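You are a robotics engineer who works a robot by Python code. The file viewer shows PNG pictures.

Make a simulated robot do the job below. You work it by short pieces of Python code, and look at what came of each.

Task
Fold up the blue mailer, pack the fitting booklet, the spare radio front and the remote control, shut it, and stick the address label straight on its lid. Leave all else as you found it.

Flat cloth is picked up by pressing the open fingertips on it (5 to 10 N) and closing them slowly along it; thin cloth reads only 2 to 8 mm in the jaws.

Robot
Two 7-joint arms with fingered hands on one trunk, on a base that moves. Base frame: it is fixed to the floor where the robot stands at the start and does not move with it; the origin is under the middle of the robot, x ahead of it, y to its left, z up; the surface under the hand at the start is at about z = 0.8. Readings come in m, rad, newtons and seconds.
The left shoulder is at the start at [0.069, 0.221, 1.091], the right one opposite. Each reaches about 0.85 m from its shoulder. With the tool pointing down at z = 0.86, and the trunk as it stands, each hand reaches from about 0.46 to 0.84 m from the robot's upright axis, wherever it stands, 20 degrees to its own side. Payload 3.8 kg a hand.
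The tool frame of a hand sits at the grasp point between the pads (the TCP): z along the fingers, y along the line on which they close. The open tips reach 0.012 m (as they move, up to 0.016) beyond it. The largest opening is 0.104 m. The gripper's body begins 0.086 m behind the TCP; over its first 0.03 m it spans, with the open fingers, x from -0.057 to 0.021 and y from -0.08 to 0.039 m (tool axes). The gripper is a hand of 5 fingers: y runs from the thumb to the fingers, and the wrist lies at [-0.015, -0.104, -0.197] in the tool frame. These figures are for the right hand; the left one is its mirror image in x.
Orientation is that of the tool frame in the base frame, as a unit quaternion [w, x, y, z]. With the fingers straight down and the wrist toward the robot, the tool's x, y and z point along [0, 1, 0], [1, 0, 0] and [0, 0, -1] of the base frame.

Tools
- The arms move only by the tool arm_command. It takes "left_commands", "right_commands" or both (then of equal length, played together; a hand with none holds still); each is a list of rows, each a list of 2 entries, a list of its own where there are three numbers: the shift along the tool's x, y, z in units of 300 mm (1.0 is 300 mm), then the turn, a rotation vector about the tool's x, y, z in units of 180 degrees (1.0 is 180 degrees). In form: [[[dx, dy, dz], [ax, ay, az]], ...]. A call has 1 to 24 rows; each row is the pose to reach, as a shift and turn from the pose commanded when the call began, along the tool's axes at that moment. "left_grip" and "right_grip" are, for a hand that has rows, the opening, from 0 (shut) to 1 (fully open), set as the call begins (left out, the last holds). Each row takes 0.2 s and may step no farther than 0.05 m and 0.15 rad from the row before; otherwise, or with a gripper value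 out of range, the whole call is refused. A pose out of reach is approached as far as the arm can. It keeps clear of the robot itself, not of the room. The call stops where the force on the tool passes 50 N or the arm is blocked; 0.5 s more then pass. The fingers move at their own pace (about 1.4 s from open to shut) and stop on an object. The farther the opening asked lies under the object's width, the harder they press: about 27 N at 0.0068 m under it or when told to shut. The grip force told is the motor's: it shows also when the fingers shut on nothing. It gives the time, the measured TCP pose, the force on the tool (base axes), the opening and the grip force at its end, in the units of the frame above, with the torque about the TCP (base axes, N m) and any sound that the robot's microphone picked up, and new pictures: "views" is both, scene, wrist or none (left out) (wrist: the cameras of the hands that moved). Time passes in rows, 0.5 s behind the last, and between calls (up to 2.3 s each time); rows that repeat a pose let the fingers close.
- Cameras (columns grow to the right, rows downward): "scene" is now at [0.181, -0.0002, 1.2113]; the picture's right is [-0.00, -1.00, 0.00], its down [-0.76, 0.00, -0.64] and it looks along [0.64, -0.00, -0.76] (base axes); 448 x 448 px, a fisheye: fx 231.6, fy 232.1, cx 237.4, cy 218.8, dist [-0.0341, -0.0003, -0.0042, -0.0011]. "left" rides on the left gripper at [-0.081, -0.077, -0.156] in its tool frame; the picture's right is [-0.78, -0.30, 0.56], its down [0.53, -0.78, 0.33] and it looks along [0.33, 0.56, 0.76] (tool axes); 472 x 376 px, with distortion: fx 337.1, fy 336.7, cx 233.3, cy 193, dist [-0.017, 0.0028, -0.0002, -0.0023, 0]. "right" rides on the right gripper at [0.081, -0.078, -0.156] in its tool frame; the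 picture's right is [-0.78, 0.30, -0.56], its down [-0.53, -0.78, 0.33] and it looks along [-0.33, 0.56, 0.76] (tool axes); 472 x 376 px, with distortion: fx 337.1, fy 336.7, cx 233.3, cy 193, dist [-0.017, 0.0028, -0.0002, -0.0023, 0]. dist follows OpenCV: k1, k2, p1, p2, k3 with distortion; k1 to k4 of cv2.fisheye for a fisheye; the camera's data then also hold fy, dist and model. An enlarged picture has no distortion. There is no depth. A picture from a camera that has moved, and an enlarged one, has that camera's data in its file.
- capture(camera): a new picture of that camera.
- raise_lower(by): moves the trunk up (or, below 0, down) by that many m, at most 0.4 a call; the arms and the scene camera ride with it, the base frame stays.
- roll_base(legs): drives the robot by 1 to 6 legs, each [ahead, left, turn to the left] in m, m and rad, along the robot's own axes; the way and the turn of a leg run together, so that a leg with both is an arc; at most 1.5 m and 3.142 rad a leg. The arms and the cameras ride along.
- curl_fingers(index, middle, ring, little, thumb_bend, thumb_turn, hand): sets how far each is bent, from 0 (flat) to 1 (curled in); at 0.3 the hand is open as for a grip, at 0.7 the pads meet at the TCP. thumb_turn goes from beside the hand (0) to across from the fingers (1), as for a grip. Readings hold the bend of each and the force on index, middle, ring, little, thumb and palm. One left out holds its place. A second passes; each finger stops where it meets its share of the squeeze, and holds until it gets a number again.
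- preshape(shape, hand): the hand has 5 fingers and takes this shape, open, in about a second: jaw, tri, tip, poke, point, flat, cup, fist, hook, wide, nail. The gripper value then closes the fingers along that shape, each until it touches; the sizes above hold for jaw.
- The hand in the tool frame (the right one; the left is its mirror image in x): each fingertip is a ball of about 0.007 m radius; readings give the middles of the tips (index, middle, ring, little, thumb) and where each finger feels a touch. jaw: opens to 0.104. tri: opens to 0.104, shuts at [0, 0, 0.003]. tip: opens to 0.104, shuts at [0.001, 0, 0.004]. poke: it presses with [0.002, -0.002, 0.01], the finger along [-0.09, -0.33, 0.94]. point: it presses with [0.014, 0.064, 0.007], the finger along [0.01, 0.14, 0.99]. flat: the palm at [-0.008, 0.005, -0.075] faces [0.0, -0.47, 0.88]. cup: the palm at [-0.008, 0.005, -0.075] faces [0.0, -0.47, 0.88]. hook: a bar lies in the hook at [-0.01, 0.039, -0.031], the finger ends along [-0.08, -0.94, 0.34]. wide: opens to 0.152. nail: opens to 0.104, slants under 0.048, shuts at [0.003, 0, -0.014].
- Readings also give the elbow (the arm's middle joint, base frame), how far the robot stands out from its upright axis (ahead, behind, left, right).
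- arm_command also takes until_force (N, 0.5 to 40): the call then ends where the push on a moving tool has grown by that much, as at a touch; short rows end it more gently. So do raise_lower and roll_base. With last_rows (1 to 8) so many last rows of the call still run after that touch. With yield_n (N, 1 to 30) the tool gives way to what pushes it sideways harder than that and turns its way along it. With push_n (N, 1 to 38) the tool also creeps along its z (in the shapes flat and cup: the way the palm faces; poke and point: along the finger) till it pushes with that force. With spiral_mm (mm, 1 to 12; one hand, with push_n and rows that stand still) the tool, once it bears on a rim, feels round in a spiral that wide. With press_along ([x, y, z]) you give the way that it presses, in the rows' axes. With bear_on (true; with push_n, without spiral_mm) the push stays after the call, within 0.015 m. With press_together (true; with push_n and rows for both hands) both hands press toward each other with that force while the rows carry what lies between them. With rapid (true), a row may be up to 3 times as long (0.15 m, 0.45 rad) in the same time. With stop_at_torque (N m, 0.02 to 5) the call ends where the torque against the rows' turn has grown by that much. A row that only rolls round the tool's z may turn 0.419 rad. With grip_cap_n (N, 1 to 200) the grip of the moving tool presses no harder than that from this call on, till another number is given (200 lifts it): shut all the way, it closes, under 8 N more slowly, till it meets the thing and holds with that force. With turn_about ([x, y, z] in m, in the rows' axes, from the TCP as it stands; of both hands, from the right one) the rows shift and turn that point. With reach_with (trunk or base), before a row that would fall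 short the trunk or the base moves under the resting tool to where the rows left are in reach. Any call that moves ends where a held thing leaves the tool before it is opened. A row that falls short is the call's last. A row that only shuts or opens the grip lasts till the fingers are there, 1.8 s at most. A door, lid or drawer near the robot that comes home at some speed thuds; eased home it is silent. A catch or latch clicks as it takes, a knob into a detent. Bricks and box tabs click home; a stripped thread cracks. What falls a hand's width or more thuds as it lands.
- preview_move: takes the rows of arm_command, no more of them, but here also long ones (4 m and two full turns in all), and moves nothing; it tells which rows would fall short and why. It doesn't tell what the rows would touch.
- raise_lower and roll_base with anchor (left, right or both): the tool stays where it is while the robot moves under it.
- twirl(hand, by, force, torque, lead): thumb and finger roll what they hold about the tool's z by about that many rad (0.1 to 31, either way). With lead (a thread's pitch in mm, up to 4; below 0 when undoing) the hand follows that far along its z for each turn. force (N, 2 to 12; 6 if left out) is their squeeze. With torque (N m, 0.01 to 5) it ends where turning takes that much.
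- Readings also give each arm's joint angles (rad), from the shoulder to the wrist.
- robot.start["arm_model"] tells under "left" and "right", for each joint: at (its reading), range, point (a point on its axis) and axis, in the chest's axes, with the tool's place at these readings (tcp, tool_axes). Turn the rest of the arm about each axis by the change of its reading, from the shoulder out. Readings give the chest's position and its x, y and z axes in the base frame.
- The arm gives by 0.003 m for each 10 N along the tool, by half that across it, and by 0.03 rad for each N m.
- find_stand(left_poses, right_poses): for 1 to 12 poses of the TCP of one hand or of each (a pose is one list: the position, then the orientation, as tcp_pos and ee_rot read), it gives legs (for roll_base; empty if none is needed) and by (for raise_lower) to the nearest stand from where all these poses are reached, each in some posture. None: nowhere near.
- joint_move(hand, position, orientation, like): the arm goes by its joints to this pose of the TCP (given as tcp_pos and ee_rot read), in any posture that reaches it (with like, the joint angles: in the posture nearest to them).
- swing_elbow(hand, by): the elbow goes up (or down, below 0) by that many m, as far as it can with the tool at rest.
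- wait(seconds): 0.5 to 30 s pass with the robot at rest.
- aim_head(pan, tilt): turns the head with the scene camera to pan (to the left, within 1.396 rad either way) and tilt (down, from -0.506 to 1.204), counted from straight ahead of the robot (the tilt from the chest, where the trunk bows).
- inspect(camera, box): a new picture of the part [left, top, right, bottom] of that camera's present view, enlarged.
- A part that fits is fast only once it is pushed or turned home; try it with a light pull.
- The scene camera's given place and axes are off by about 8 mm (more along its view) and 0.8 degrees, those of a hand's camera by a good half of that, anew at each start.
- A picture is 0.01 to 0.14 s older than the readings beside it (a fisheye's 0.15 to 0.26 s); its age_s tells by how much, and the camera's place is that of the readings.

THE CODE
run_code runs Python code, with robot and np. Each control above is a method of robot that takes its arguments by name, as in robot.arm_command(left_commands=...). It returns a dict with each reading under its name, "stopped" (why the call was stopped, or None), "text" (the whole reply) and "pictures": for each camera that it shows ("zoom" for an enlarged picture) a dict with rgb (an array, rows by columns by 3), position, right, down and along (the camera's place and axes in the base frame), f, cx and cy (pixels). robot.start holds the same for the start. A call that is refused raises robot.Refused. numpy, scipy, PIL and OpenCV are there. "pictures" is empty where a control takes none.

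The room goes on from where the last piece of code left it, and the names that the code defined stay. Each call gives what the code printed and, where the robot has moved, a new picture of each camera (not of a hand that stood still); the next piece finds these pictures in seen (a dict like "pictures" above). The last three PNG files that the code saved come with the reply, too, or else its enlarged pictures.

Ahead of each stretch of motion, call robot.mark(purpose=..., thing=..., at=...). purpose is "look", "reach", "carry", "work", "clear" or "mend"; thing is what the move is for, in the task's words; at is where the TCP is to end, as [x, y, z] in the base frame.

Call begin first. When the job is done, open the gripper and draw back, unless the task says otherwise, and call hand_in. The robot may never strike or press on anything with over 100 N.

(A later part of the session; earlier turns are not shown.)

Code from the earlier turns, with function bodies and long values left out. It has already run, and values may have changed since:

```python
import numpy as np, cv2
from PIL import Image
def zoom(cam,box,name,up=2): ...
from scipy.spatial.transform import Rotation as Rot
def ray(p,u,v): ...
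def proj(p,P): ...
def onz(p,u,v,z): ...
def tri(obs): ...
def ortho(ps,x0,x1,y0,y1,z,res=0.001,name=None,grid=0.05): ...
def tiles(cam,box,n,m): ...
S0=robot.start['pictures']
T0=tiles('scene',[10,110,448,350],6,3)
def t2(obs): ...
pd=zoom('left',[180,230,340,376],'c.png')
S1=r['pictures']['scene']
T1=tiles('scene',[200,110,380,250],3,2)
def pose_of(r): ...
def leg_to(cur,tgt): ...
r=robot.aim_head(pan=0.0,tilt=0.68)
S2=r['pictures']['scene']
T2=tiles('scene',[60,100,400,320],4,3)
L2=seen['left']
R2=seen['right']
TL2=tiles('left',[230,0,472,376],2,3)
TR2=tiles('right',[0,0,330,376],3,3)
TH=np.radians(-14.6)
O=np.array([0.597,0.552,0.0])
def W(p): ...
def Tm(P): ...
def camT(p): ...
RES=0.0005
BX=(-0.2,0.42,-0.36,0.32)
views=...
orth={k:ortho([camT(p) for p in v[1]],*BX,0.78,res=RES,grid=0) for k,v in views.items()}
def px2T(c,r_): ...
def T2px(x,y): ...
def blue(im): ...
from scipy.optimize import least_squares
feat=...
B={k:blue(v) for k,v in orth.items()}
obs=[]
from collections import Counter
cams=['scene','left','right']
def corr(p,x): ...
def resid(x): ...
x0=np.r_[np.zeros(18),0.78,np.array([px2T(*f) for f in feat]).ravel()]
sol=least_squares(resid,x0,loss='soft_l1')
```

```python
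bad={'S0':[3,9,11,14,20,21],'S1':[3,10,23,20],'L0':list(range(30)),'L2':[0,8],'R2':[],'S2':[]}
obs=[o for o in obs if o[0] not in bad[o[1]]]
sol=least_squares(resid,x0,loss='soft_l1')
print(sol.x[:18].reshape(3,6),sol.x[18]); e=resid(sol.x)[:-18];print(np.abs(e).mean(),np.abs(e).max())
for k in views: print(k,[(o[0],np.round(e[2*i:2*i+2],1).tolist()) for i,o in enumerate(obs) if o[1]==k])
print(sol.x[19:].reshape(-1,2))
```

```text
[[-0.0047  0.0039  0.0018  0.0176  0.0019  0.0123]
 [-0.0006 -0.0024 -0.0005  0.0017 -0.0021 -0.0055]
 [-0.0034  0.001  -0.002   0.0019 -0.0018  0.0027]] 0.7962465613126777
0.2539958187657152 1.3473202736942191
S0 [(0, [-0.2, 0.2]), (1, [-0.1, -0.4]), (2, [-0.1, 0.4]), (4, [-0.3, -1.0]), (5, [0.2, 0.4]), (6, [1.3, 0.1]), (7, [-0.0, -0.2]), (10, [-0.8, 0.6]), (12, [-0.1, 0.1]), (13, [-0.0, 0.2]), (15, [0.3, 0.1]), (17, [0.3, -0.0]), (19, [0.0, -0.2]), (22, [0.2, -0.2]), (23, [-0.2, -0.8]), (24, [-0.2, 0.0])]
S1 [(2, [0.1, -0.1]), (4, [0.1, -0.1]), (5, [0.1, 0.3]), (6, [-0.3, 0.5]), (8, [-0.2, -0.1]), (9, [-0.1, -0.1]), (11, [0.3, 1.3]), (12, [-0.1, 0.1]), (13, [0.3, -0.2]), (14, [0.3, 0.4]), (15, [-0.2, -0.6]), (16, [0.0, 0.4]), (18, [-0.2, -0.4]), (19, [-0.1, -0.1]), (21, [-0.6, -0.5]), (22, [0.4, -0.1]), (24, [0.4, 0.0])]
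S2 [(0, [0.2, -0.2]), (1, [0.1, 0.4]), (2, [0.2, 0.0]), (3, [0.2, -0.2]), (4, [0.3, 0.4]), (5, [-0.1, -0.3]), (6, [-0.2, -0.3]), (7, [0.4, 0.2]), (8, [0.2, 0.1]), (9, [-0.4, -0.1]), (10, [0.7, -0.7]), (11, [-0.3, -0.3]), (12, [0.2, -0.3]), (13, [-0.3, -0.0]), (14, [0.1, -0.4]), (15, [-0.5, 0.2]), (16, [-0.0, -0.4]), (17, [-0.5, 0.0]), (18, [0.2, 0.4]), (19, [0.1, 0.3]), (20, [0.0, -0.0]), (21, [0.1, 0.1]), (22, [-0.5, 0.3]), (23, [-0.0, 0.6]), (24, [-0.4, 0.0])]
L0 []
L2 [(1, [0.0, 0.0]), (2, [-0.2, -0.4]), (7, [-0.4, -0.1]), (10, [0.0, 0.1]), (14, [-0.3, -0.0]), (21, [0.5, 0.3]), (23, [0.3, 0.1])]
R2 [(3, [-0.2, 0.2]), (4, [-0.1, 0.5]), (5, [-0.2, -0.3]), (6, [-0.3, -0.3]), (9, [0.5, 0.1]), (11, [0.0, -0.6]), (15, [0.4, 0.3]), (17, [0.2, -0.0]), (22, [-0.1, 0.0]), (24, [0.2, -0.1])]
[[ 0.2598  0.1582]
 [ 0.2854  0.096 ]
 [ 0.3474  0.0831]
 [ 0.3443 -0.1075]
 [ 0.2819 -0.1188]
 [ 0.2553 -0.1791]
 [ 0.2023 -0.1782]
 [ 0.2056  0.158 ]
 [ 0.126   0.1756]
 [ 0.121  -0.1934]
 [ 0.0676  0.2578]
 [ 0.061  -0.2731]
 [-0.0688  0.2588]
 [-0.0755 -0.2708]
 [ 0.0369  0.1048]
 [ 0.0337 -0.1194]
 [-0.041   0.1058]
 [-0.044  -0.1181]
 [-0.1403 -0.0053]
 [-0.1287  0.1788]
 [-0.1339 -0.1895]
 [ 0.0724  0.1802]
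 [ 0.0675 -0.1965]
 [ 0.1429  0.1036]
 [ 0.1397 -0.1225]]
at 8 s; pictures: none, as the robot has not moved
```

```python
CAL={c:sol.x[i*6:i*6+6].copy() for i,c in enumerate(cams)}
def fix(p,cam):
    if p.get('fixed'): return p
    q=dict(p); o,Rc=corr(p,CAL[cam]); q['position']=o; q['right'],q['down'],q['along']=Rc.T; q['fixed']=True
    return q
TH0,O0=TH,O.copy()
O=W([-0.0036,-0.0067,0]); TH=TH0-np.radians(0.8); RT=Rot.from_euler('z',TH).as_matrix()
print(O,np.degrees(TH))
def fT(p,cam): return camT(fix(p,cam))
ortho([fT(p,'scene') for p in [S2]+T2],-0.2,0.42,-0.36,0.32,0.796,res=0.0005,name='c.png',grid=0.05)
def Rq(q): return Rot.from_quat([q[1],q[2],q[3],q[0]]).as_matrix()
def qR(R):
    q=Rot.from_matrix(R).as_quat(); return [float(q[3]),float(q[0]),float(q[1]),float(q[2])]
def tipsW(r,h): return np.array(r[h+'_tcp_pos'])+np.array(r[h+'_fingertips'])@Rq(r[h+'_ee_rot']).T
def zoomT(cam,box,name,pts=None,up=2):
    p=fT(robot.inspect(camera=cam,box=list(box))['pictures']['zoom'],cam)
    im=cv2.resize(p['rgb'],None,fx=up,fy=up,interpolation=cv2.INTER_CUBIC)
    if pts is not None:
        for u,v in proj(p,np.array(pts)):
            cv2.circle(im,(int((u+.5)*up),int((v+.5)*up)),3,(255,0,0),-1)
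    Image.fromarray(im).save(name); return p
def tipsT(r,h): return np.array([Tm(P) for P in tipsW(r,h)])
pa=zoomT('scene',[50,35,180,165],'a.png',tipsT(r,'left'))
pb=zoomT('scene',[280,30,420,170],'b.png',tipsT(r,'right'))
print(tipsT(r,'left'),tipsT(r,'right'),Tm([*pose_of(r)[:2],0]))
```

```text
[0.5918 0.5464 0.    ] -15.400000000000002
[[ 0.073   0.2129  1.0028]
 [ 0.0739  0.2294  1.002 ]
 [ 0.0749  0.247   1.0061]
 [ 0.0727  0.2617  1.0254]
 [-0.0431  0.22    1.0042]] [[ 0.0183 -0.1428  1.0056]
 [ 0.0195 -0.1595  1.0046]
 [ 0.0197 -0.1771  1.0085]
 [ 0.0167 -0.1919  1.0268]
 [-0.0986 -0.1469  1.0067]] [-0.5724  0.0132  0.    ]
at 8 s; pictures: c.png, a.png, b.png
```

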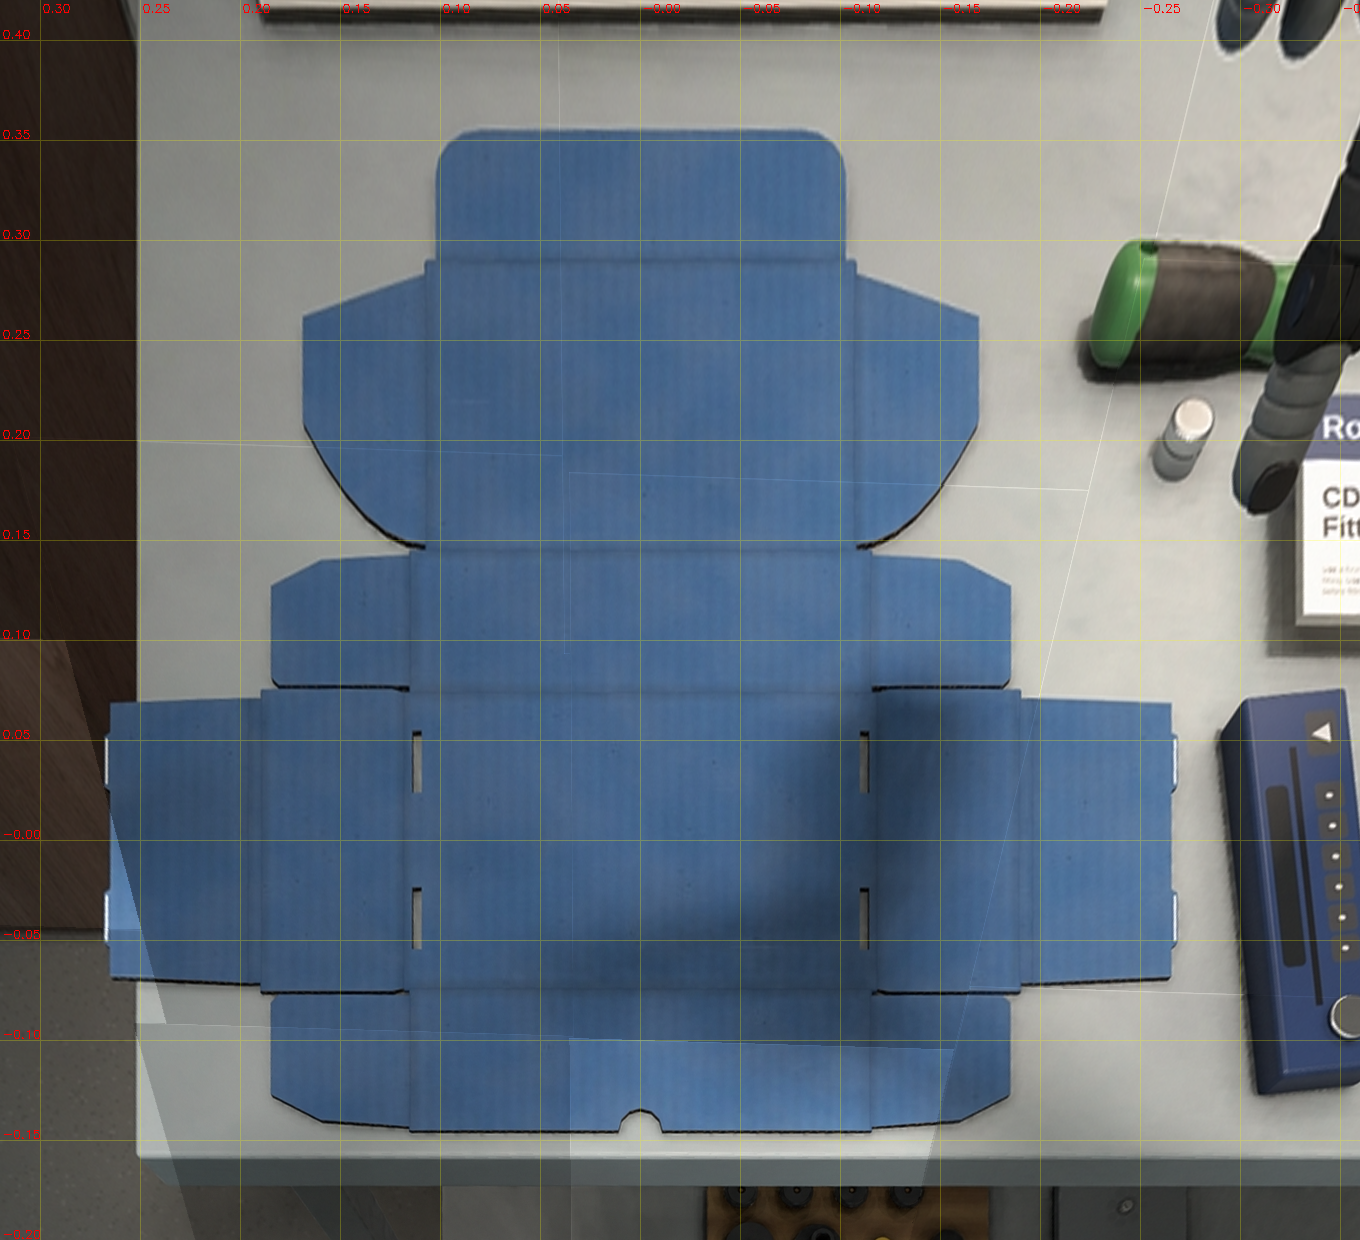

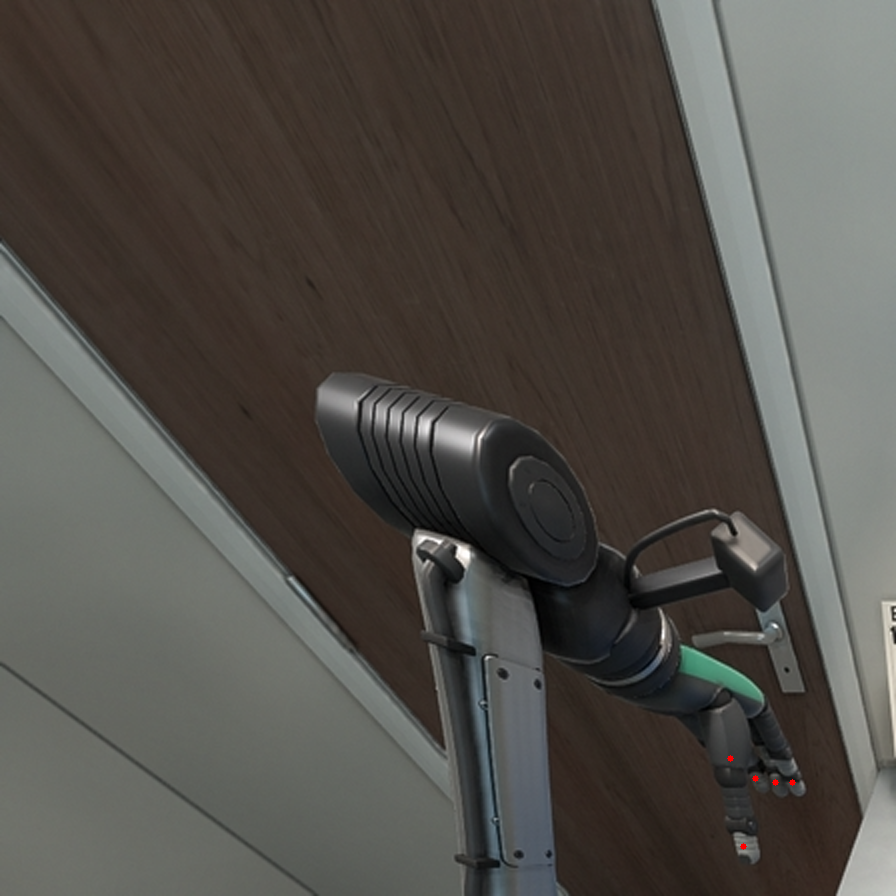

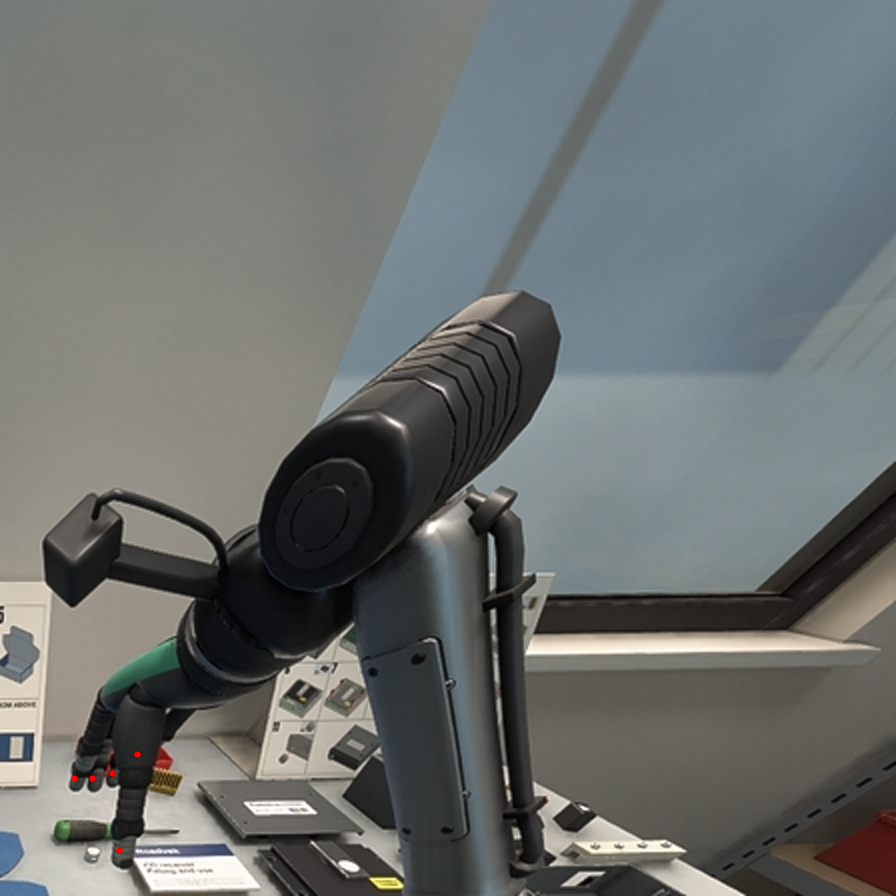

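```python
AM=robot.start['arm_model']
LAST=r
def fk(h,q):
    m=AM[h]; R=np.eye(3); t=np.zeros(3); pts=[]; axs=[]
    for i in range(7):
        a=np.array(m['axis'][i]); a=a/np.linalg.norm(a); p=np.array(m['point'][i])
        pts.append(R@p+t); axs.append(R@a)
        Ri=Rot.from_rotvec(a*(q[i]-m['at'][i])).as_matrix()
        t=R@(p-Ri@p)+t; R=R@Ri
    return R@np.array(m['tcp'])+t, R@np.array(m['tool_axes']).T, np.array(pts), np.array(axs)
def chestT(r):
    return Tm(r['chest position']), RT.T@np.array(r['chest axes']).T
def chest_at(x,y,hd=0,z=1.0998,tilt=0.2077,fw=0.033):
    Rz=Rot.from_euler('z',hd).as_matrix()
    return np.array([x,y,z])+Rz@np.array([fw,0,0]), Rz@Rot.from_euler('y',tilt).as_matrix()
def ik(h,P,R,ch,q0=None,it=120):
    c,Rc=ch; Pc=Rc.T@(P-c); Rr=Rc.T@R
    lim=np.array(AM[h]['range']); q=np.array(AM[h]['at'] if q0 is None else q0,float); qs=q.copy()
    for k in range(it):
        p,Rt,pts,axs=fk(h,q)
        e=np.r_[Pc-p,0.3*Rot.from_matrix(Rr@Rt.T).as_rotvec()]
        if np.linalg.norm(e)<3e-4: break
        J=np.vstack([np.cross(axs,p-pts).T,0.3*axs.T])
        for _ in range(2):
            dq=J.T@np.linalg.solve(J@J.T+1e-3*np.eye(6),e)
            blk=((q<=lim[:,0]+0.021)&(dq<0))|((q>=lim[:,1]-0.021)&(dq>0))
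            if not blk.any(): break
            J[:,blk]=0
        dq*=min(1,0.3/max(np.abs(dq).max(),1e-9))
        q=np.clip(q+dq,lim[:,0]+0.02,lim[:,1]-0.02)
    p,Rt,pts,axs=fk(h,q)
    return q,float(np.linalg.norm(e)),c+pts@Rc.T
def Rx(a): return Rot.from_euler('x',a,degrees=True).as_matrix()
def Ry(a): return Rot.from_euler('y',a,degrees=True).as_matrix()
def Rz(a): return Rot.from_euler('z',a,degrees=True).as_matrix()
RD=np.array([[0,1,0],[1,0,0],[0,0,-1.]]).T
def ori(yaw=0,pitch=0,roll=0):
    # yaw: heading of tool y (deg, left +); pitch: fingers swing forward/up; roll about heading
    return Rz(yaw)@Rx(roll)@Ry(-pitch)@RD
def poseT(r,h): return Tm(r[h+'_tcp_pos']), RT.T@Rq(r[h+'_ee_rot'])
for h in('left','right'):
    p,Rt,_,_=fk(h,r[h+'_joint angles']); c,Rc=chestT(r); print(c+Rc@p,poseT(r,h)[0])
print(chestT(r),chest_at(-0.5724,0.0132,-0.014))
ZT=0.796
def test(h,tip,tool_pt,R,ch,q0=None):
    P=np.array(tip)-R@np.array(tool_pt); q,e,pts=ik(h,P,R,ch,q0)
    print(h,np.round(tip,3),'e %.4f'%e,np.round(q,2),'elb',np.round(pts[3],2),'wr',np.round(pts[5],2)); return q
for d in(0.52,0.58):
    print('stand',d); ch=chest_at(-d,0)
    for yw in(60,75,90): test('right',[0,-0.04,ZT+.007],[-0.011,0.059,0.004],ori(yw,25),ch)
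    for yw in(-20,-45): 
        test('left',[-0.125,0.05,ZT-.012],[0.0,0.106,-0.019],ori(yw,28),ch)
        test('left',[-0.06,0.05,ZT+.055],[0.0,0.106,-0.019],ori(yw,10),ch)
    for yw in(-30,-45,-60): test('left',[0.19,0.11,ZT-.012],[0.0,0.106,-0.019],ori(yw,33),ch)
    for yw in(-60,-75,-90): test('left',[0.05,0.08,ZT+.11],[0.0,0.106,-0.019],ori(yw,20),ch)
```

```text
[0.0151 0.2183 1.0076] [0.0153 0.2193 1.006 ]
[-0.0397 -0.1484  1.0107] [-0.0395 -0.1478  1.0083]
(array([-0.539 ,  0.011 ,  1.0998]), array([[ 0.9784,  0.0138,  0.2062],
       [-0.0135,  0.9999, -0.0029],
       [-0.2062,  0.    ,  0.9785]])) (array([-0.5394,  0.0127,  1.0998]), array([[ 0.9784,  0.014 ,  0.2062],
       [-0.0137,  0.9999, -0.0029],
       [-0.2062,  0.    ,  0.9785]]))
stand 0.52
right [ 0.    -0.04   0.803] e 0.0002 [ 0.37  0.81 -0.46  2.03  1.34 -0.75 -0.61] elb [-0.39 -0.42  0.89] wr [-0.11 -0.24  0.92]
right [ 0.    -0.04   0.803] e 0.0001 [ 0.48  0.67 -0.39  1.81  1.59 -1.07 -0.99] elb [-0.36 -0.39  0.87] wr [-0.06 -0.27  0.92]
right [ 0.    -0.04   0.803] e 0.0000 [ 0.67  0.55 -0.41  1.54  1.68 -1.38 -1.23] elb [-0.31 -0.36  0.87] wr [ 0.   -0.27  0.92]
left [-0.125  0.05   0.784] e 0.0001 [-0.72  0.37 -0.36  2.45 -0.51 -0.37  0.47] elb [-0.65  0.32  0.91] wr [-0.37  0.16  0.84]
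left [-0.06   0.05   0.851] e 0.0420 [ 0.14  0.45 -0.53  2.49  0.08 -1.45  0.4 ] elb [-0.44  0.33  0.82] wr [-0.24  0.13  0.98]
left [-0.125  0.05   0.784] e 0.0003 [-0.59  0.61 -0.06  2.37  1.07 -0.46 -0.79] elb [-0.6   0.39  0.9 ] wr [-0.3   0.25  0.84]
left [-0.06   0.05   0.851] e 0.0033 [-0.01  0.43 -0.05  2.49  0.75 -1.39 -0.28] elb [-0.48  0.34  0.83] wr [-0.21  0.23  0.99]
left [0.19  0.11  0.784] e 0.0001 [ 0.46  0.5  -0.41  1.51  1.05 -0.4  -0.53] elb [-0.36  0.35  0.84] wr [-0.04  0.26  0.82]
left [0.19  0.11  0.784] e 0.0003 [ 0.58  0.36 -0.18  1.24  1.47 -0.8  -1.21] elb [-0.32  0.32  0.85] wr [0.01 0.31 0.82]
left [0.19  0.11  0.784] e 0.0001 [ 0.88  0.28 -0.08  0.77  1.52 -1.17 -1.57] elb [-0.25  0.3   0.89] wr [0.07 0.35 0.82]
left [0.05  0.08  0.906] e 0.0002 [ 0.46  0.4   0.03  1.93  1.2  -1.45 -0.72] elb [-0.35  0.34  0.84] wr [-0.07  0.31  1.  ]
left [0.05  0.08  0.906] e 0.0001 [ 0.67  0.39 -0.01  1.63  1.34 -1.62 -0.98] elb [-0.3   0.33  0.86] wr [-0.    0.33  1.  ]
left [0.05  0.08  0.906] e 0.0001 [ 0.91  0.36 -0.1   1.27  1.4  -1.79 -1.25] elb [-0.25  0.32  0.9 ] wr [0.06 0.34 1.  ]
stand 0.58
right [ 0.    -0.04   0.803] e 0.0003 [ 0.56  0.69 -0.51  1.8   1.39 -0.82 -0.7 ] elb [-0.4  -0.4   0.88] wr [-0.11 -0.24  0.92]
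right [ 0.    -0.04   0.803] e 0.0002 [ 0.68  0.56 -0.44  1.54  1.59 -1.14 -1.07] elb [-0.37 -0.36  0.88] wr [-0.06 -0.27  0.92]
right [ 0.    -0.04   0.803] e 0.0001 [ 0.88  0.43 -0.46  1.21  1.66 -1.43 -1.34] elb [-0.32 -0.33  0.9 ] wr [ 0.   -0.27  0.92]
left [-0.125  0.05   0.784] e 0.0001 [-0.46  0.4  -0.38  2.37 -0.31 -0.51  0.41] elb [-0.65  0.33  0.86] wr [-0.37  0.16  0.84]
left [-0.06   0.05   0.851] e 0.0001 [ 0.17  0.43 -0.43  2.47  0.16 -1.42  0.34] elb [-0.49  0.33  0.82] wr [-0.28  0.15  0.99]
left [-0.125  0.05   0.784] e 0.0001 [-0.32  0.6  -0.13  2.25  1.04 -0.55 -0.68] elb [-0.61  0.38  0.87] wr [-0.3   0.25  0.84]
left [-0.06   0.05   0.851] e 0.0000 [ 0.2   0.42 -0.12  2.3   0.77 -1.39 -0.28] elb [-0.48  0.34  0.82] wr [-0.22  0.23  0.99]
left [0.19  0.11  0.784] e 0.0002 [ 0.68  0.41 -0.47  1.21  1.26 -0.4  -0.77] elb [-0.36  0.33  0.86] wr [-0.04  0.26  0.82]
left [0.19  0.11  0.784] e 0.0001 [ 0.85  0.26 -0.17  0.84  1.51 -0.84 -1.4 ] elb [-0.32  0.29  0.88] wr [0.01 0.31 0.82]
left [0.19  0.11  0.784] e 0.0223 [ 1.23  0.21 -0.06  0.19  1.5  -1.13 -1.82] elb [-0.25  0.28  0.97] wr [0.04 0.35 0.83]
left [0.05  0.08  0.906] e 0.0003 [ 0.66  0.38 -0.05  1.68  1.19 -1.42 -0.79] elb [-0.36  0.33  0.86] wr [-0.07  0.31  1.  ]
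left [0.05  0.08  0.906] e 0.0000 [ 0.88  0.36 -0.09  1.32  1.31 -1.6  -1.09] elb [-0.31  0.32  0.9 ] wr [-0.    0.33  1.  ]
left [0.05  0.08  0.906] e 0.0003 [ 1.18  0.3  -0.18  0.83  1.34 -1.75 -1.43] elb [-0.26  0.3   0.96] wr [0.06 0.34 1.  ]
at 8 s; pictures: none, as the robot has not moved
```

```python
from scipy.spatial.transform import Slerp
CMD={h:poseT(LAST,h) for h in('left','right')}
def upd(r):
    global LAST
    LAST=r
def resync(r=None,hands=('left','right')):
    r=r or LAST
    for h in hands: CMD[h]=poseT(r,h)
def angd(A,B): return float(np.linalg.norm(Rot.from_matrix(A.T@B).as_rotvec()))
def interp(start,wps,step=0.04,astep=0.13,n=None,ease=True):
    ps=[start]+[(np.array(p,float),R) for p,R in wps]
    seg=[max(np.linalg.norm(b[0]-a[0])/step,angd(a[1],b[1])/astep,1e-6) for a,b in zip(ps[:-1],ps[1:])]
    S=np.r_[0,np.cumsum(seg)]
    if n is None: n=max(1,int(np.ceil(S[-1]*(1.12 if ease else 1))))
    out=[]
    for k in range(1,n+1):
        t=k/n
        if ease and n>3:
            a=min(0.5,1.0/n*1.2)
            v=1/(1-a)
            t=v*t*t/(2*a) if t<a else (1-v*(1-t)**2/(2*a) if t>1-a else v*(t-a/2))
        s=t*S[-1]; i=min(np.searchsorted(S,s,side='right')-1,len(seg)-1); u=min(1,(s-S[i])/seg[i])
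        a_,b_=ps[i],ps[i+1]
        R=a_[1]@Rot.from_rotvec(u*Rot.from_matrix(a_[1].T@b_[1]).as_rotvec()).as_matrix()
        out.append((a_[0]+u*(b_[0]-a_[0]),R))
    return out
def rows(h,poses):
    p0,R0=CMD[h]
    return [[(R0.T@(p-p0)/0.3).tolist(),(Rot.from_matrix(R0.T@R).as_rotvec()/np.pi).tolist()] for p,R in poses]
def brief(r,hands=('left','right')):
    print('t',r['t'],'stopped:',r['stopped'])
    for h in hands:
        p,R=poseT(r,h)
        print(' ',h,np.round(p,4),'F',np.round(RT.T@np.array(r[h+'_ft_force']),1),'gap',r[h+'_finger_gap'],'ff',r[h+'_finger forces'],'q',np.round(r[h+'_joint angles'],2))
    extra=[l for l in r['text'].split('\n') if not any(l.startswith(k) for k in('t:','left_','right_','trunk travel','robot x','stands out','chest ','head pan'))]
    extra+= [l for l in r['text'].split('\n') if 'touch' in l and l not in extra]
    if extra: print('  ',extra)
def play(L=None,R=None,lg=None,rg=None,quiet=False,**kw):
    P={'left':L,'right':R}; P={h:list(v) for h,v in P.items() if v}
    n=max(len(v) for v in P.values())
    for h in P: P[h]+= [P[h][-1]]*(n-len(P[h]))
    nc=int(np.ceil(n/24)); sz=int(np.ceil(n/nc))
    for c in range(nc):
        a={}
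        for h in P: a[h+'_commands']=rows(h,P[h][c*sz:(c+1)*sz])
        if c==0:
            if lg is not None: a['left_grip']=lg
            if rg is not None: a['right_grip']=rg
        r=robot.arm_command(**a,**kw); upd(r)
        for h in P:
            tgt=P[h][min(n,(c+1)*sz)-1]; m=poseT(r,h)
            if r['stopped'] or 'push_n' in kw or 'yield_n' in kw or np.linalg.norm(m[0]-tgt[0])>0.008 or angd(m[1],tgt[1])>0.08:
                if not r['stopped']: print('  off target',h,np.round(m[0]-tgt[0],4),round(angd(m[1],tgt[1]),3))
                CMD[h]=m
            else: CMD[h]=tgt
        if r['stopped']: break
    if not quiet: brief(r,tuple(P))
    return r
def prev(L=None,R=None):
    a={}
    for h,v in(('left',L),('right',R)):
        if v:
            k=int(np.ceil(len(v)/24)); vv=v[::-1][::k][::-1]; a[h+'_commands']=rows(h,vv)
    print(robot.preview_move(**a)['text'])
def mark(purpose,thing,P): robot.mark(purpose=purpose,thing=thing,at=[round(float(v),3) for v in W(P)])
Rr=ori(90,0)
pr=np.array([-0.005,-0.035,ZT+0.011+0.014])
path=interp(CMD['right'],[(pr+[0,-0.01,0.05],ori(85,0)),(pr,Rr)])
print(len(path)); prev(R=path)
```

```text
15
every row is in reach
right fingertips at the last pose, as now bent (base frame): [[0.586, 0.571, 0.82], [0.603, 0.567, 0.819], [0.619, 0.563, 0.823], [0.633, 0.557, 0.842], [0.561, 0.456, 0.821]]
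at 8 s; pictures: scene
```

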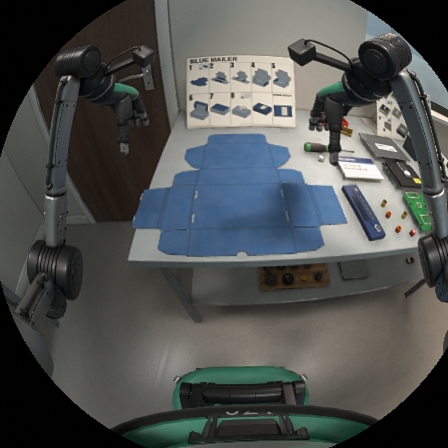

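```python
mark('reach','blue mailer',pr-[0,0,0.014])
r=play(R=path)
r=play(R=[CMD['right']]*8,push_n=8)
print(tipsT(r,'right'))
print(r['text'])
```

```text
t 11.1 stopped: None
  right [-0.0055 -0.0351  0.8211] F [-0.1  0.6  0.3] gap 0.1037 ff [0.0, 0.0, 0.0, 0.1, 0.1, 0.0] q [ 1.12  0.34 -0.72  1.33  1.33 -1.52 -0.93]
   ["right joints allow a turn about the tool's z of: [2.269, -1.047]"]
  off target right [-0.0002 -0.0009 -0.0072] 0.015
t 12.8 stopped: None
  right [-0.0052 -0.0359  0.8138] F [-0.3 -2.9  7.8] gap 0.1037 ff [0.0, 7.9, 0.0, 0.1, 0.1, 0.0] q [ 1.1   0.35 -0.72  1.33  1.33 -1.49 -0.95]
   ["right joints allow a turn about the tool's z of: [2.618, -1.047]", 'right_touch: [-, [-0.0099, 0.0612, 0.0113], -, -, -]']
[[-0.0112  0.0218  0.8119]
 [ 0.0062  0.0224  0.811 ]
 [ 0.0231  0.0238  0.815 ]
 [ 0.0378  0.0207  0.8333]
 [-0.0051 -0.095   0.8113]]
t: 12.8
left_tcp_pos: [0.6646, 0.7525, 1.0071]
left_ee_rot: [0.0, 0.799, 0.601, 0.0]
left_ft_force: [0.7, 0.2, 0.4]
left_mean force: [0.29, -0.02, -0.16]
left_torque: [-0.01, 0.03, 0.02]
left_finger_gap: 0.1032
left_gripper_force: 0.0
left_shape: jaw
left_bend: [0.3, 0.3, 0.3, 0.3, 0.3, 0.97]
left_finger forces: [0.0, 0.0, 0.1, 0.0, 0.1, 0.0]
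left_fingertips: [[-0.0057, 0.0578, 0.0032], [0.0108, 0.0585, 0.004], [0.0284, 0.0593, -0.0001], [0.0431, 0.0569, -0.0194], [0.0, -0.0584, 0.0018]]
left_joint angles: [1.094, 0.347, -0.213, 1.84, 0.421, -1.983, 0.312]
left_elbow: [0.4229, 0.9301, 0.9389]
right_tcp_pos: [0.5773, 0.5132, 0.8138]
right_ee_rot: [0.003, 0.133, 0.991, 0.007]
right_ft_force: [-1.1, -2.7, 7.8]
right_mean force: [-0.37, -0.88, 3.98]
right_torque: [0.44, -0.17, 0.02]
right_finger_gap: 0.1037
right_gripper_force: 0.0
right_shape: jaw
right_bend: [0.3, 0.3, 0.3, 0.3, 0.3, 0.97]
right_finger forces: [0.0, 7.9, 0.0, 0.1, 0.1, 0.0]
right_fingertips: [[0.0059, 0.0577, 0.0027], [-0.0115, 0.0582, 0.0037], [-0.0284, 0.0596, -0.0002], [-0.0432, 0.0568, -0.0185], [0.0, -0.0591, 0.0016]]
right_touch: [-, [-0.0099, 0.0612, 0.0113], -, -, -]
right_joint angles: [1.105, 0.346, -0.717, 1.326, 1.33, -1.492, -0.953]
right_elbow: [0.2516, 0.3391, 0.9325]
right joints allow a turn about the tool's z of: [2.618, -1.047]
trunk travel left (down, up): [-0.175, 0.281]
robot x, y, heading: [0.0435, 0.7111, -0.283]
stands out: [0.657, 0.322, 0.382, 0.38]
chest position: [0.0728, 0.7006, 1.0992]
chest axes: [[0.9399, -0.2729, -0.2053], [0.2789, 0.9603, 0.0003], [0.1971, -0.0576, 0.9787]]
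head pan, tilt: [-0.002, 0.681]
at 13 s; pictures: scene, right
```

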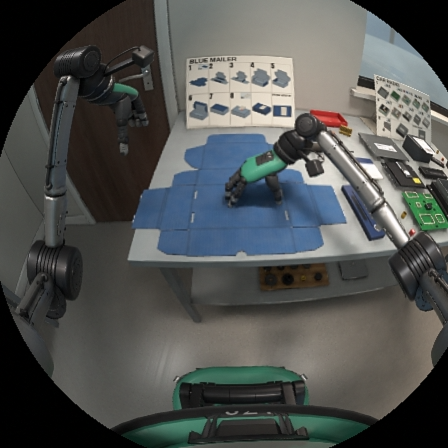

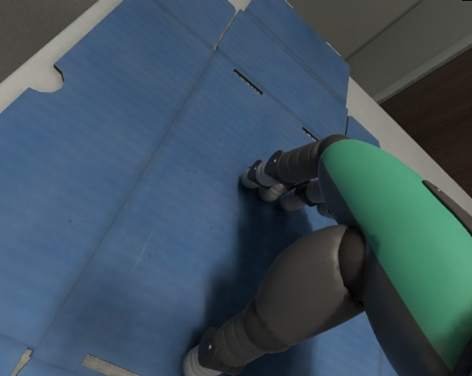

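```python
def raw(cam,box,name,pts=None,up=2):
    p0=robot.inspect(camera=cam,box=list(box))['pictures']['zoom']; p=fT(p0,cam)
    im=cv2.resize(p['rgb'],None,fx=up,fy=up,interpolation=cv2.INTER_CUBIC)
    if pts is not None:
        for u,v in proj(p,np.array(pts)):
            cv2.circle(im,(int((u+.5)*up),int((v+.5)*up)),2,(255,0,0),-1)
    Image.fromarray(im).save(name); return p0
r3=LAST
za=raw('scene',[215,160,295,240],'a.png',tipsT(r3,'right'))
zb=raw('scene',[105,110,160,165],'b.png',tipsT(r3,'left'))
zc=raw('right',[0,0,472,376],'c.png',tipsT(r3,'right'))
R3=seen['right']; TR3=tiles('right',[0,0,400,376],3,3)
```

```text
at 13 s; pictures: a.png, b.png, c.png
```

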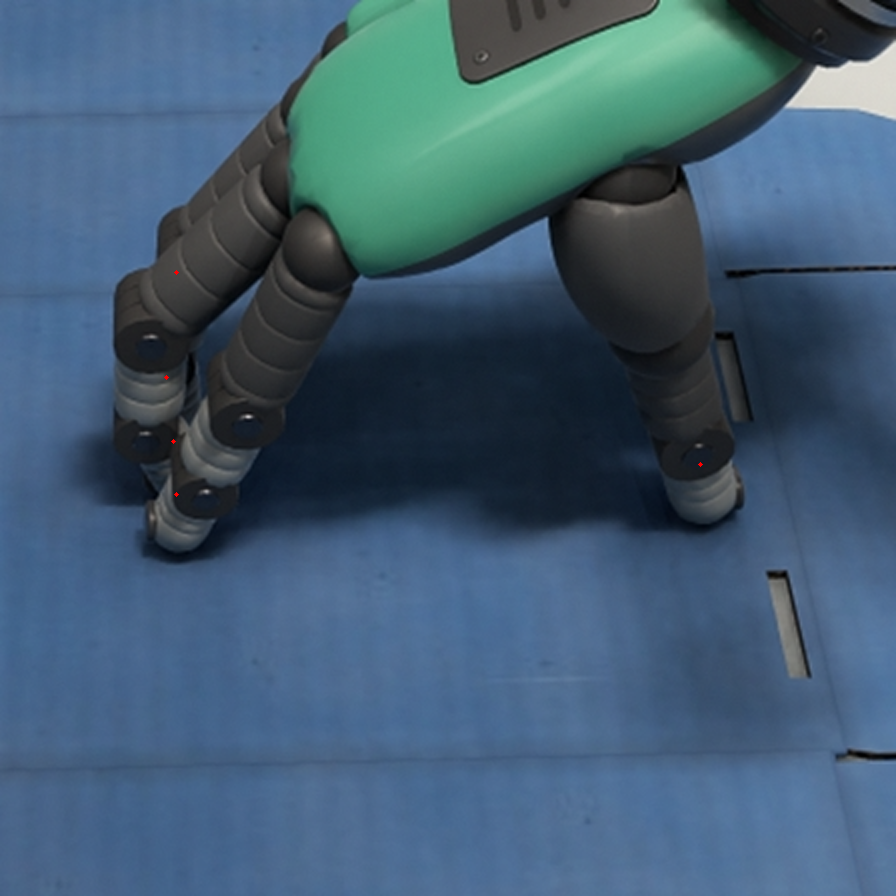

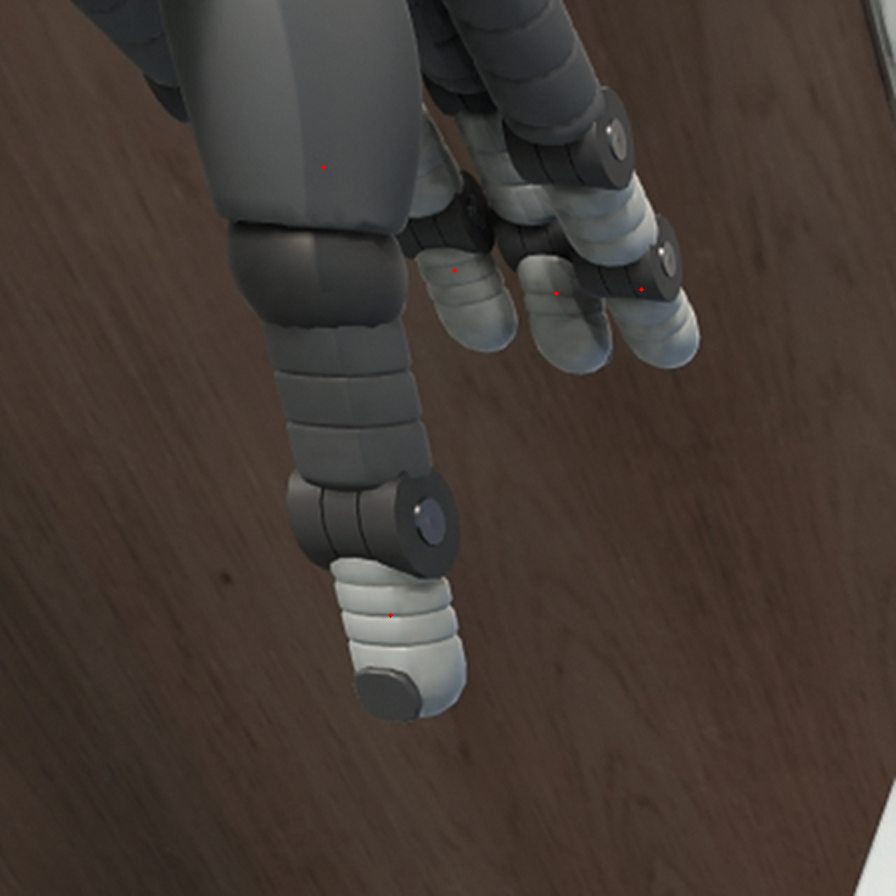

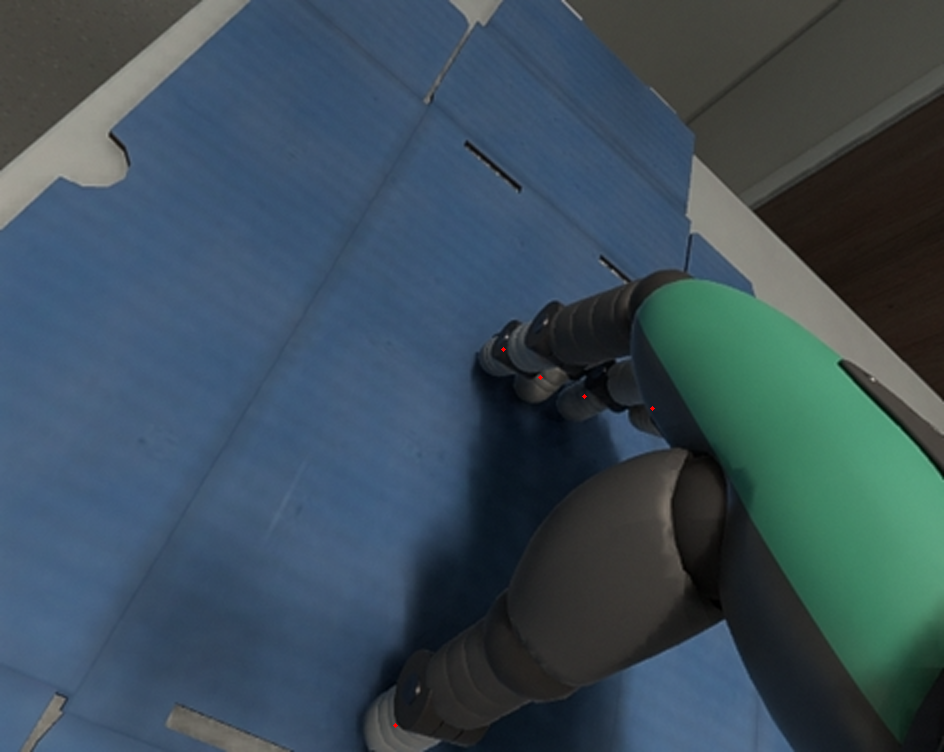

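```python
tr=tipsW(r3,'right'); tl=tipsW(r3,'left')
KP=[('scene',za,179,526,tr[0]),('scene',za,703,494,tr[4]),('scene',zb,663,332,tl[0]),('scene',zb,573,335,tl[1]),('scene',zb,480,315,tl[2]),('scene',zb,413,668,tl[4]),
    ('right',zc,499,357,tr[0]),('right',zc,534,383,tr[1]),('right',zc,576,402,tr[2])]
def dcam(p,u,v):
    o,d=ray(p,u,v); Rc=np.stack([p['right'],p['down'],p['along']],1); d=np.linalg.solve(Rc,d); return d/np.linalg.norm(d)
views['R3']=('right',[zc]); views['S3']=('scene',[za])
obs2=obs+[(16,'R3',dcam(zc,493/2,166/2)),(17,'S3',dcam(za,789/2,624/2)),(15,'S3',dcam(za,734/2,377/2))]
def resid2(x):
    z=x[18]; pts=x[19:].reshape(-1,2); out=[]
    for fi,k,d in obs2:
        ci=cams.index(views[k][0]); o,Rc=corr(views[k][1][0],x[ci*6:ci*6+6])
        w=Rc@d; P=o+w*(z-o[2])/w[2]
        out+=list((Tm(P)[:2]-pts[fi])/(0.002 if k in('S0','S1') else 0.001))
    for cam,p,u,v,P in KP:
        ci=cams.index(cam); o,Rc=corr(p,x[ci*6:ci*6+6]); w=Rc@dcam(p,u/2,v/2)
        out+=list(np.cross(w,P-o)/0.001)
    for ci,(sp,sr) in enumerate([(0.006,0.009),(0.003,0.005),(0.003,0.005)]):
        out+=list(x[ci*6:ci*6+3]/sp)+list(x[ci*6+3:ci*6+6]/sr)
    out.append((z-0.8032)/0.0005)
    return np.array(out)
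sol2=least_squares(resid2,sol.x,loss='soft_l1')
e=resid2(sol2.x); n=2*len(obs2)
print(sol2.x[:18].reshape(3,6),sol2.x[18],np.abs(e[:n]).mean(),np.abs(e[:n]).max()); print(e[n:-19].reshape(-1,3)); print(e[n-6:n])
pts=sol2.x[19:].reshape(-1,2); print(pts[[14,15,16,17,18,0,5,10,11,12,13,1,4]])
```

```text
[[-0.0064 -0.0021 -0.0032  0.0172  0.003   0.0126]
 [-0.004  -0.0042 -0.003   0.0052 -0.005  -0.0055]
 [-0.0032 -0.0004 -0.0055  0.0072  0.0049  0.0033]] 0.8034972666986631 0.19247855329969926 0.7536364255620389
[[-0.6015 -0.8612 -0.3489]
 [ 0.0581 -0.6673  0.3955]
 [ 0.3508 -0.1689  0.7826]
 [-0.0244  0.0527 -0.0379]
 [ 0.491  -0.5256  0.9637]
 [-0.0167 -0.7135 -0.387 ]
 [-0.0573  0.6348  0.4176]
 [-0.2445  0.2161 -0.0498]
 [-0.0302 -0.1384 -0.1241]]
[-0.0258  0.1934 -0.5141  0.2693 -0.1104  0.4614]
[[ 0.0405  0.113 ]
 [ 0.04   -0.1109]
 [-0.0375  0.113 ]
 [-0.0378 -0.1107]
 [-0.1351  0.0009]
 [ 0.2626  0.1692]
 [ 0.2626 -0.1682]
 [ 0.0696  0.2659]
 [ 0.0695 -0.2646]
 [-0.0673  0.2655]
 [-0.067  -0.264 ]
 [ 0.289   0.1077]
 [ 0.2884 -0.1071]]
at 13 s; pictures: none, as the robot has not moved
```

```python
CAL={c:sol2.x[i*6:i*6+6].copy() for i,c in enumerate(cams)}
O=W([0.0013,0.001,0]); ZT=0.8032; resync()
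# blank model: panels with hinge tree, in the box frame (z=0 at the card's top face)
def hinge(p,ax,a):
    M=np.eye(4); R=Rot.from_rotvec(np.array(ax,float)*np.radians(a)).as_matrix(); M[:3,:3]=R; M[:3,3]=np.array(p)-R@np.array(p); return M
A0=dict(f=0,b=0,lid=0,tuck=0,fl=0,fr=0,bl=0,br=0,sl=0,sr=0,pl=0,pr=0,il=0,ir=0,wl=0,wr=0)
def panels(**kw):
    a=dict(A0); a.update(kw); out={}
    def add(n,M,poly): out[n]=(M@np.array([[x,y,0,1] for x,y in poly]).T).T[:,:3]
    I=np.eye(4); add('base',I,[(-.0745,-.118),(-.0745,.118),(.0745,.118),(.0745,-.118)])
    Mf=hinge([-.0745,0,0],[0,1,0],a['f']); add('f',Mf,[(-.0745,-.1155),(-.0745,.1155),(-.1455,.1155),(-.1455,-.1155)])
    Mb=hinge([.0745,0,0],[0,-1,0],a['b']); add('b',Mb,[(.0745,-.1155),(.0745,.1155),(.1455,.1155),(.1455,-.1155)])
    Ml=Mb@hinge([.1455,0,0],[0,-1,0],a['lid']); add('lid',Ml,[(.1455,-.1075),(.1455,.1075),(.29,.1075),(.29,-.1075)])
    add('tuck',Ml@hinge([.29,0,0],[0,-1,0],a['tuck']),[(.29,-.102),(.29,.102),(.338,.102),(.355,.085),(.355,-.085),(.338,-.102)])
    for s,n in((1,'l'),(-1,'r')):
        ear=[(.077,.1155),(.077,.185),(.127,.185),(.14,.159),(.1435,.1155)]
        add('f'+n,Mf@hinge([0,s*.1155,0],[s,0,0],a['f'+n]),[(-x,s*y) for x,y in ear])
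        add('b'+n,Mb@hinge([0,s*.1155,0],[s,0,0],a['b'+n]),[(x,s*y) for x,y in ear])
        add('w'+n,Ml@hinge([0,s*.1075,0],[s,0,0],a['w'+n]),[(x,s*y) for x,y in[(.147,.1075),(.157,.13),(.18,.153),(.207,.169),(.262,.169),(.284,.1075)]])
        Ms=hinge([0,s*.118,0],[s,0,0],a['s'+n]); add('s'+n,Ms,[(-.0755,s*.118),(-.0755,s*.19),(.0755,s*.19),(.0755,s*.118)])
        Mp=Ms@hinge([0,s*.19,0],[s,0,0],a['p'+n]); Mi=Mp@hinge([0,s*.197,0],[s,0,0],a['i'+n])
        add('i'+n,Mi,[(-.0715,s*.197),(-.0685,s*.265),(.0685,s*.265),(.0715,s*.197)])
    return out
BOX=np.array([0.,0.,0.]); ANG={}
def B2T(p,box=None):
    b=BOX if box is None else box
    return np.asarray(p,float)@Rz(b[2]).T+np.array([b[0],b[1],ZT])
def T2B(P,box=None):
    b=BOX if box is None else box
    return (np.asarray(P,float)-np.array([b[0],b[1],ZT]))@Rz(b[2])
def view(cam,box,name,model=True,pts=None,up=2,ang=None):
    p=fT(robot.inspect(camera=cam,box=list(box))['pictures']['zoom'],cam)
    draw(p,name,model,pts,up,ang); return p
def draw(p,name,model=True,pts=None,up=2,ang=None):
    im=cv2.resize(p['rgb'],None,fx=up,fy=up,interpolation=cv2.INTER_CUBIC)
    if model:
        for n,poly in panels(**(ANG if ang is None else ang)).items():
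            P=B2T(poly)
            if ((P-p['position'])@p['along']).min()<0.02: continue
            uv=((proj(p,P)+.5)*up*16).astype(np.int32)
            cv2.polylines(im,[uv],True,(255,255,0),1,cv2.LINE_AA,4)
    if pts is not None:
        for u,v in proj(p,np.array(pts)): cv2.circle(im,(int((u+.5)*up),int((v+.5)*up)),3,(255,0,0),-1)
    Image.fromarray(im).save(name)
p0=CMD['right'][0]
mark('work','blue mailer',p0+[-0.02,0.04,0])
r=play(R=interp(CMD['right'],[(p0+[-0.001,0.002,0],ori(90,1.2)),(p0+[-0.02,0.04,0],ori(90,1.2))],step=0.008),push_n=9,bear_on=True)
BOX=np.array([-0.02,0.04,0.])
p=view('scene',[110,110,370,290],'a.png')
```

```text
off target right [ 0.0022 -0.0011 -0.0018] 0.007
t 14.7 stopped: None
  right [-0.0242  0.002   0.812 ] F [ 1.9 -3.   8.4] gap 0.1014 ff [0.0, 6.7, 0.0, 0.0, 1.0, 0.0] q [ 1.08  0.3  -0.75  1.4   1.28 -1.46 -0.86]
   ["right joints allow a turn about the tool's z of: [2.269, -1.222]", 'right_touch: [-, [-0.0091, 0.063, 0.0111], -, -, [-0.0004, -0.0601, 0.0077]]']
at 15 s; pictures: scene, right, a.png
```

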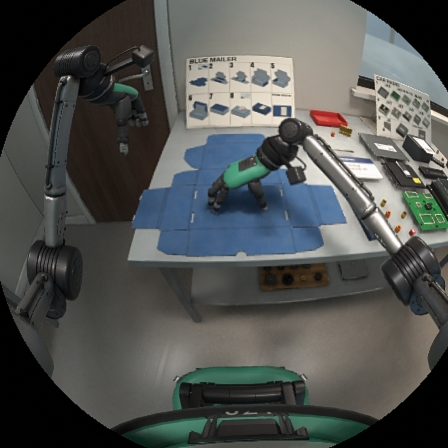

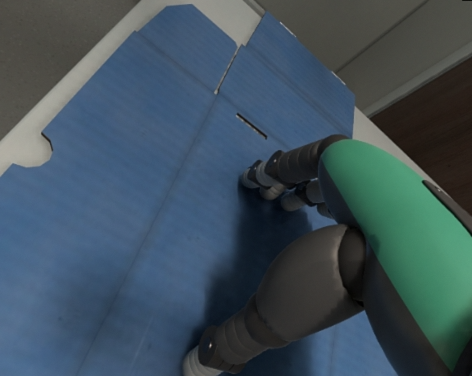

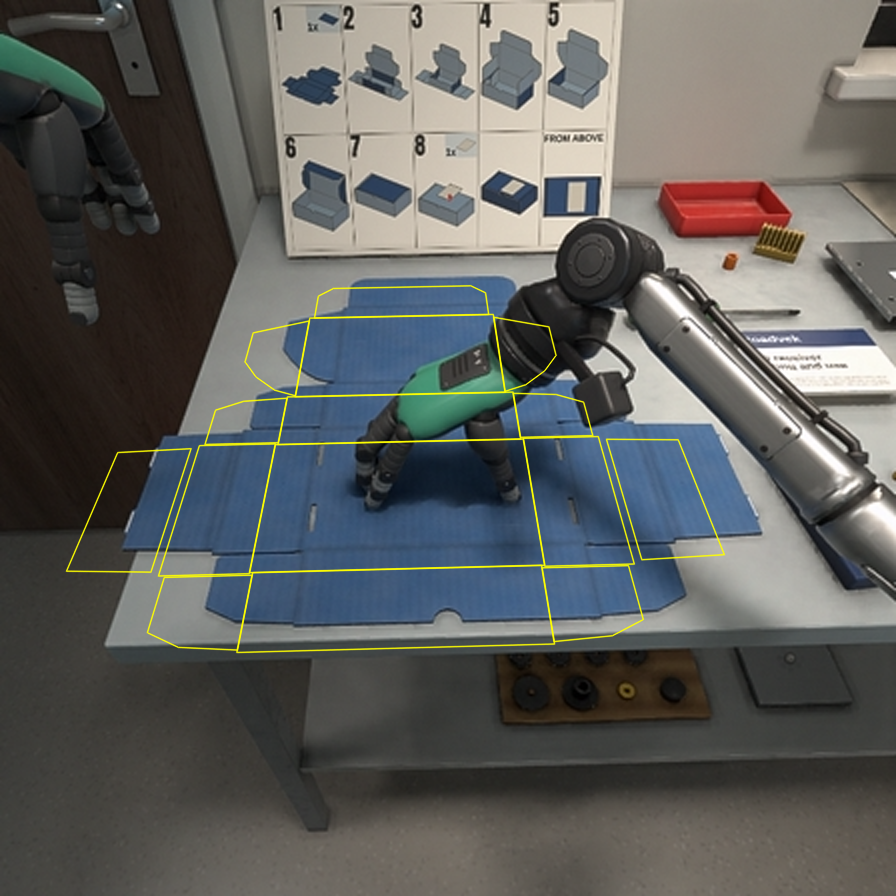

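```python
BOX=np.array([0.,0.,0.])
mark('mend','blue mailer',CMD['right'][0])
r=robot.preshape(shape='flat',hand='right'); upd(r); resync(); brief(r,('right',))
print(r['right_fingertips'],r['right_bend']); print(tipsT(r,'right'))
p=view('scene',[170,120,320,240],'a.png',pts=tipsT(r,'right'))
```

```text
t 15.6 stopped: None
  right [-0.0257  0.0026  0.808 ] F [-0.3  0.  -0.1] gap 0.0 ff [0.0, 0.0, 0.1, 0.0, 0.0, 0.1] q [ 1.08  0.3  -0.76  1.4   1.28 -1.46 -0.85]
[[0.0107, 0.0906, -0.0186], [-0.0101, 0.1021, -0.015], [-0.0317, 0.0908, -0.0166], [-0.0534, 0.0694, -0.0292], [0.0489, 0.0518, -0.0466]] [0.04, 0.03, 0.06, 0.08, 0.33, 0.09]
[[-0.0363  0.0931  0.8275]
 [-0.0155  0.1046  0.824 ]
 [ 0.0061  0.0933  0.8254]
 [ 0.0278  0.0718  0.8377]
 [-0.0744  0.054   0.8553]]
at 16 s; pictures: scene, right, a.png
```

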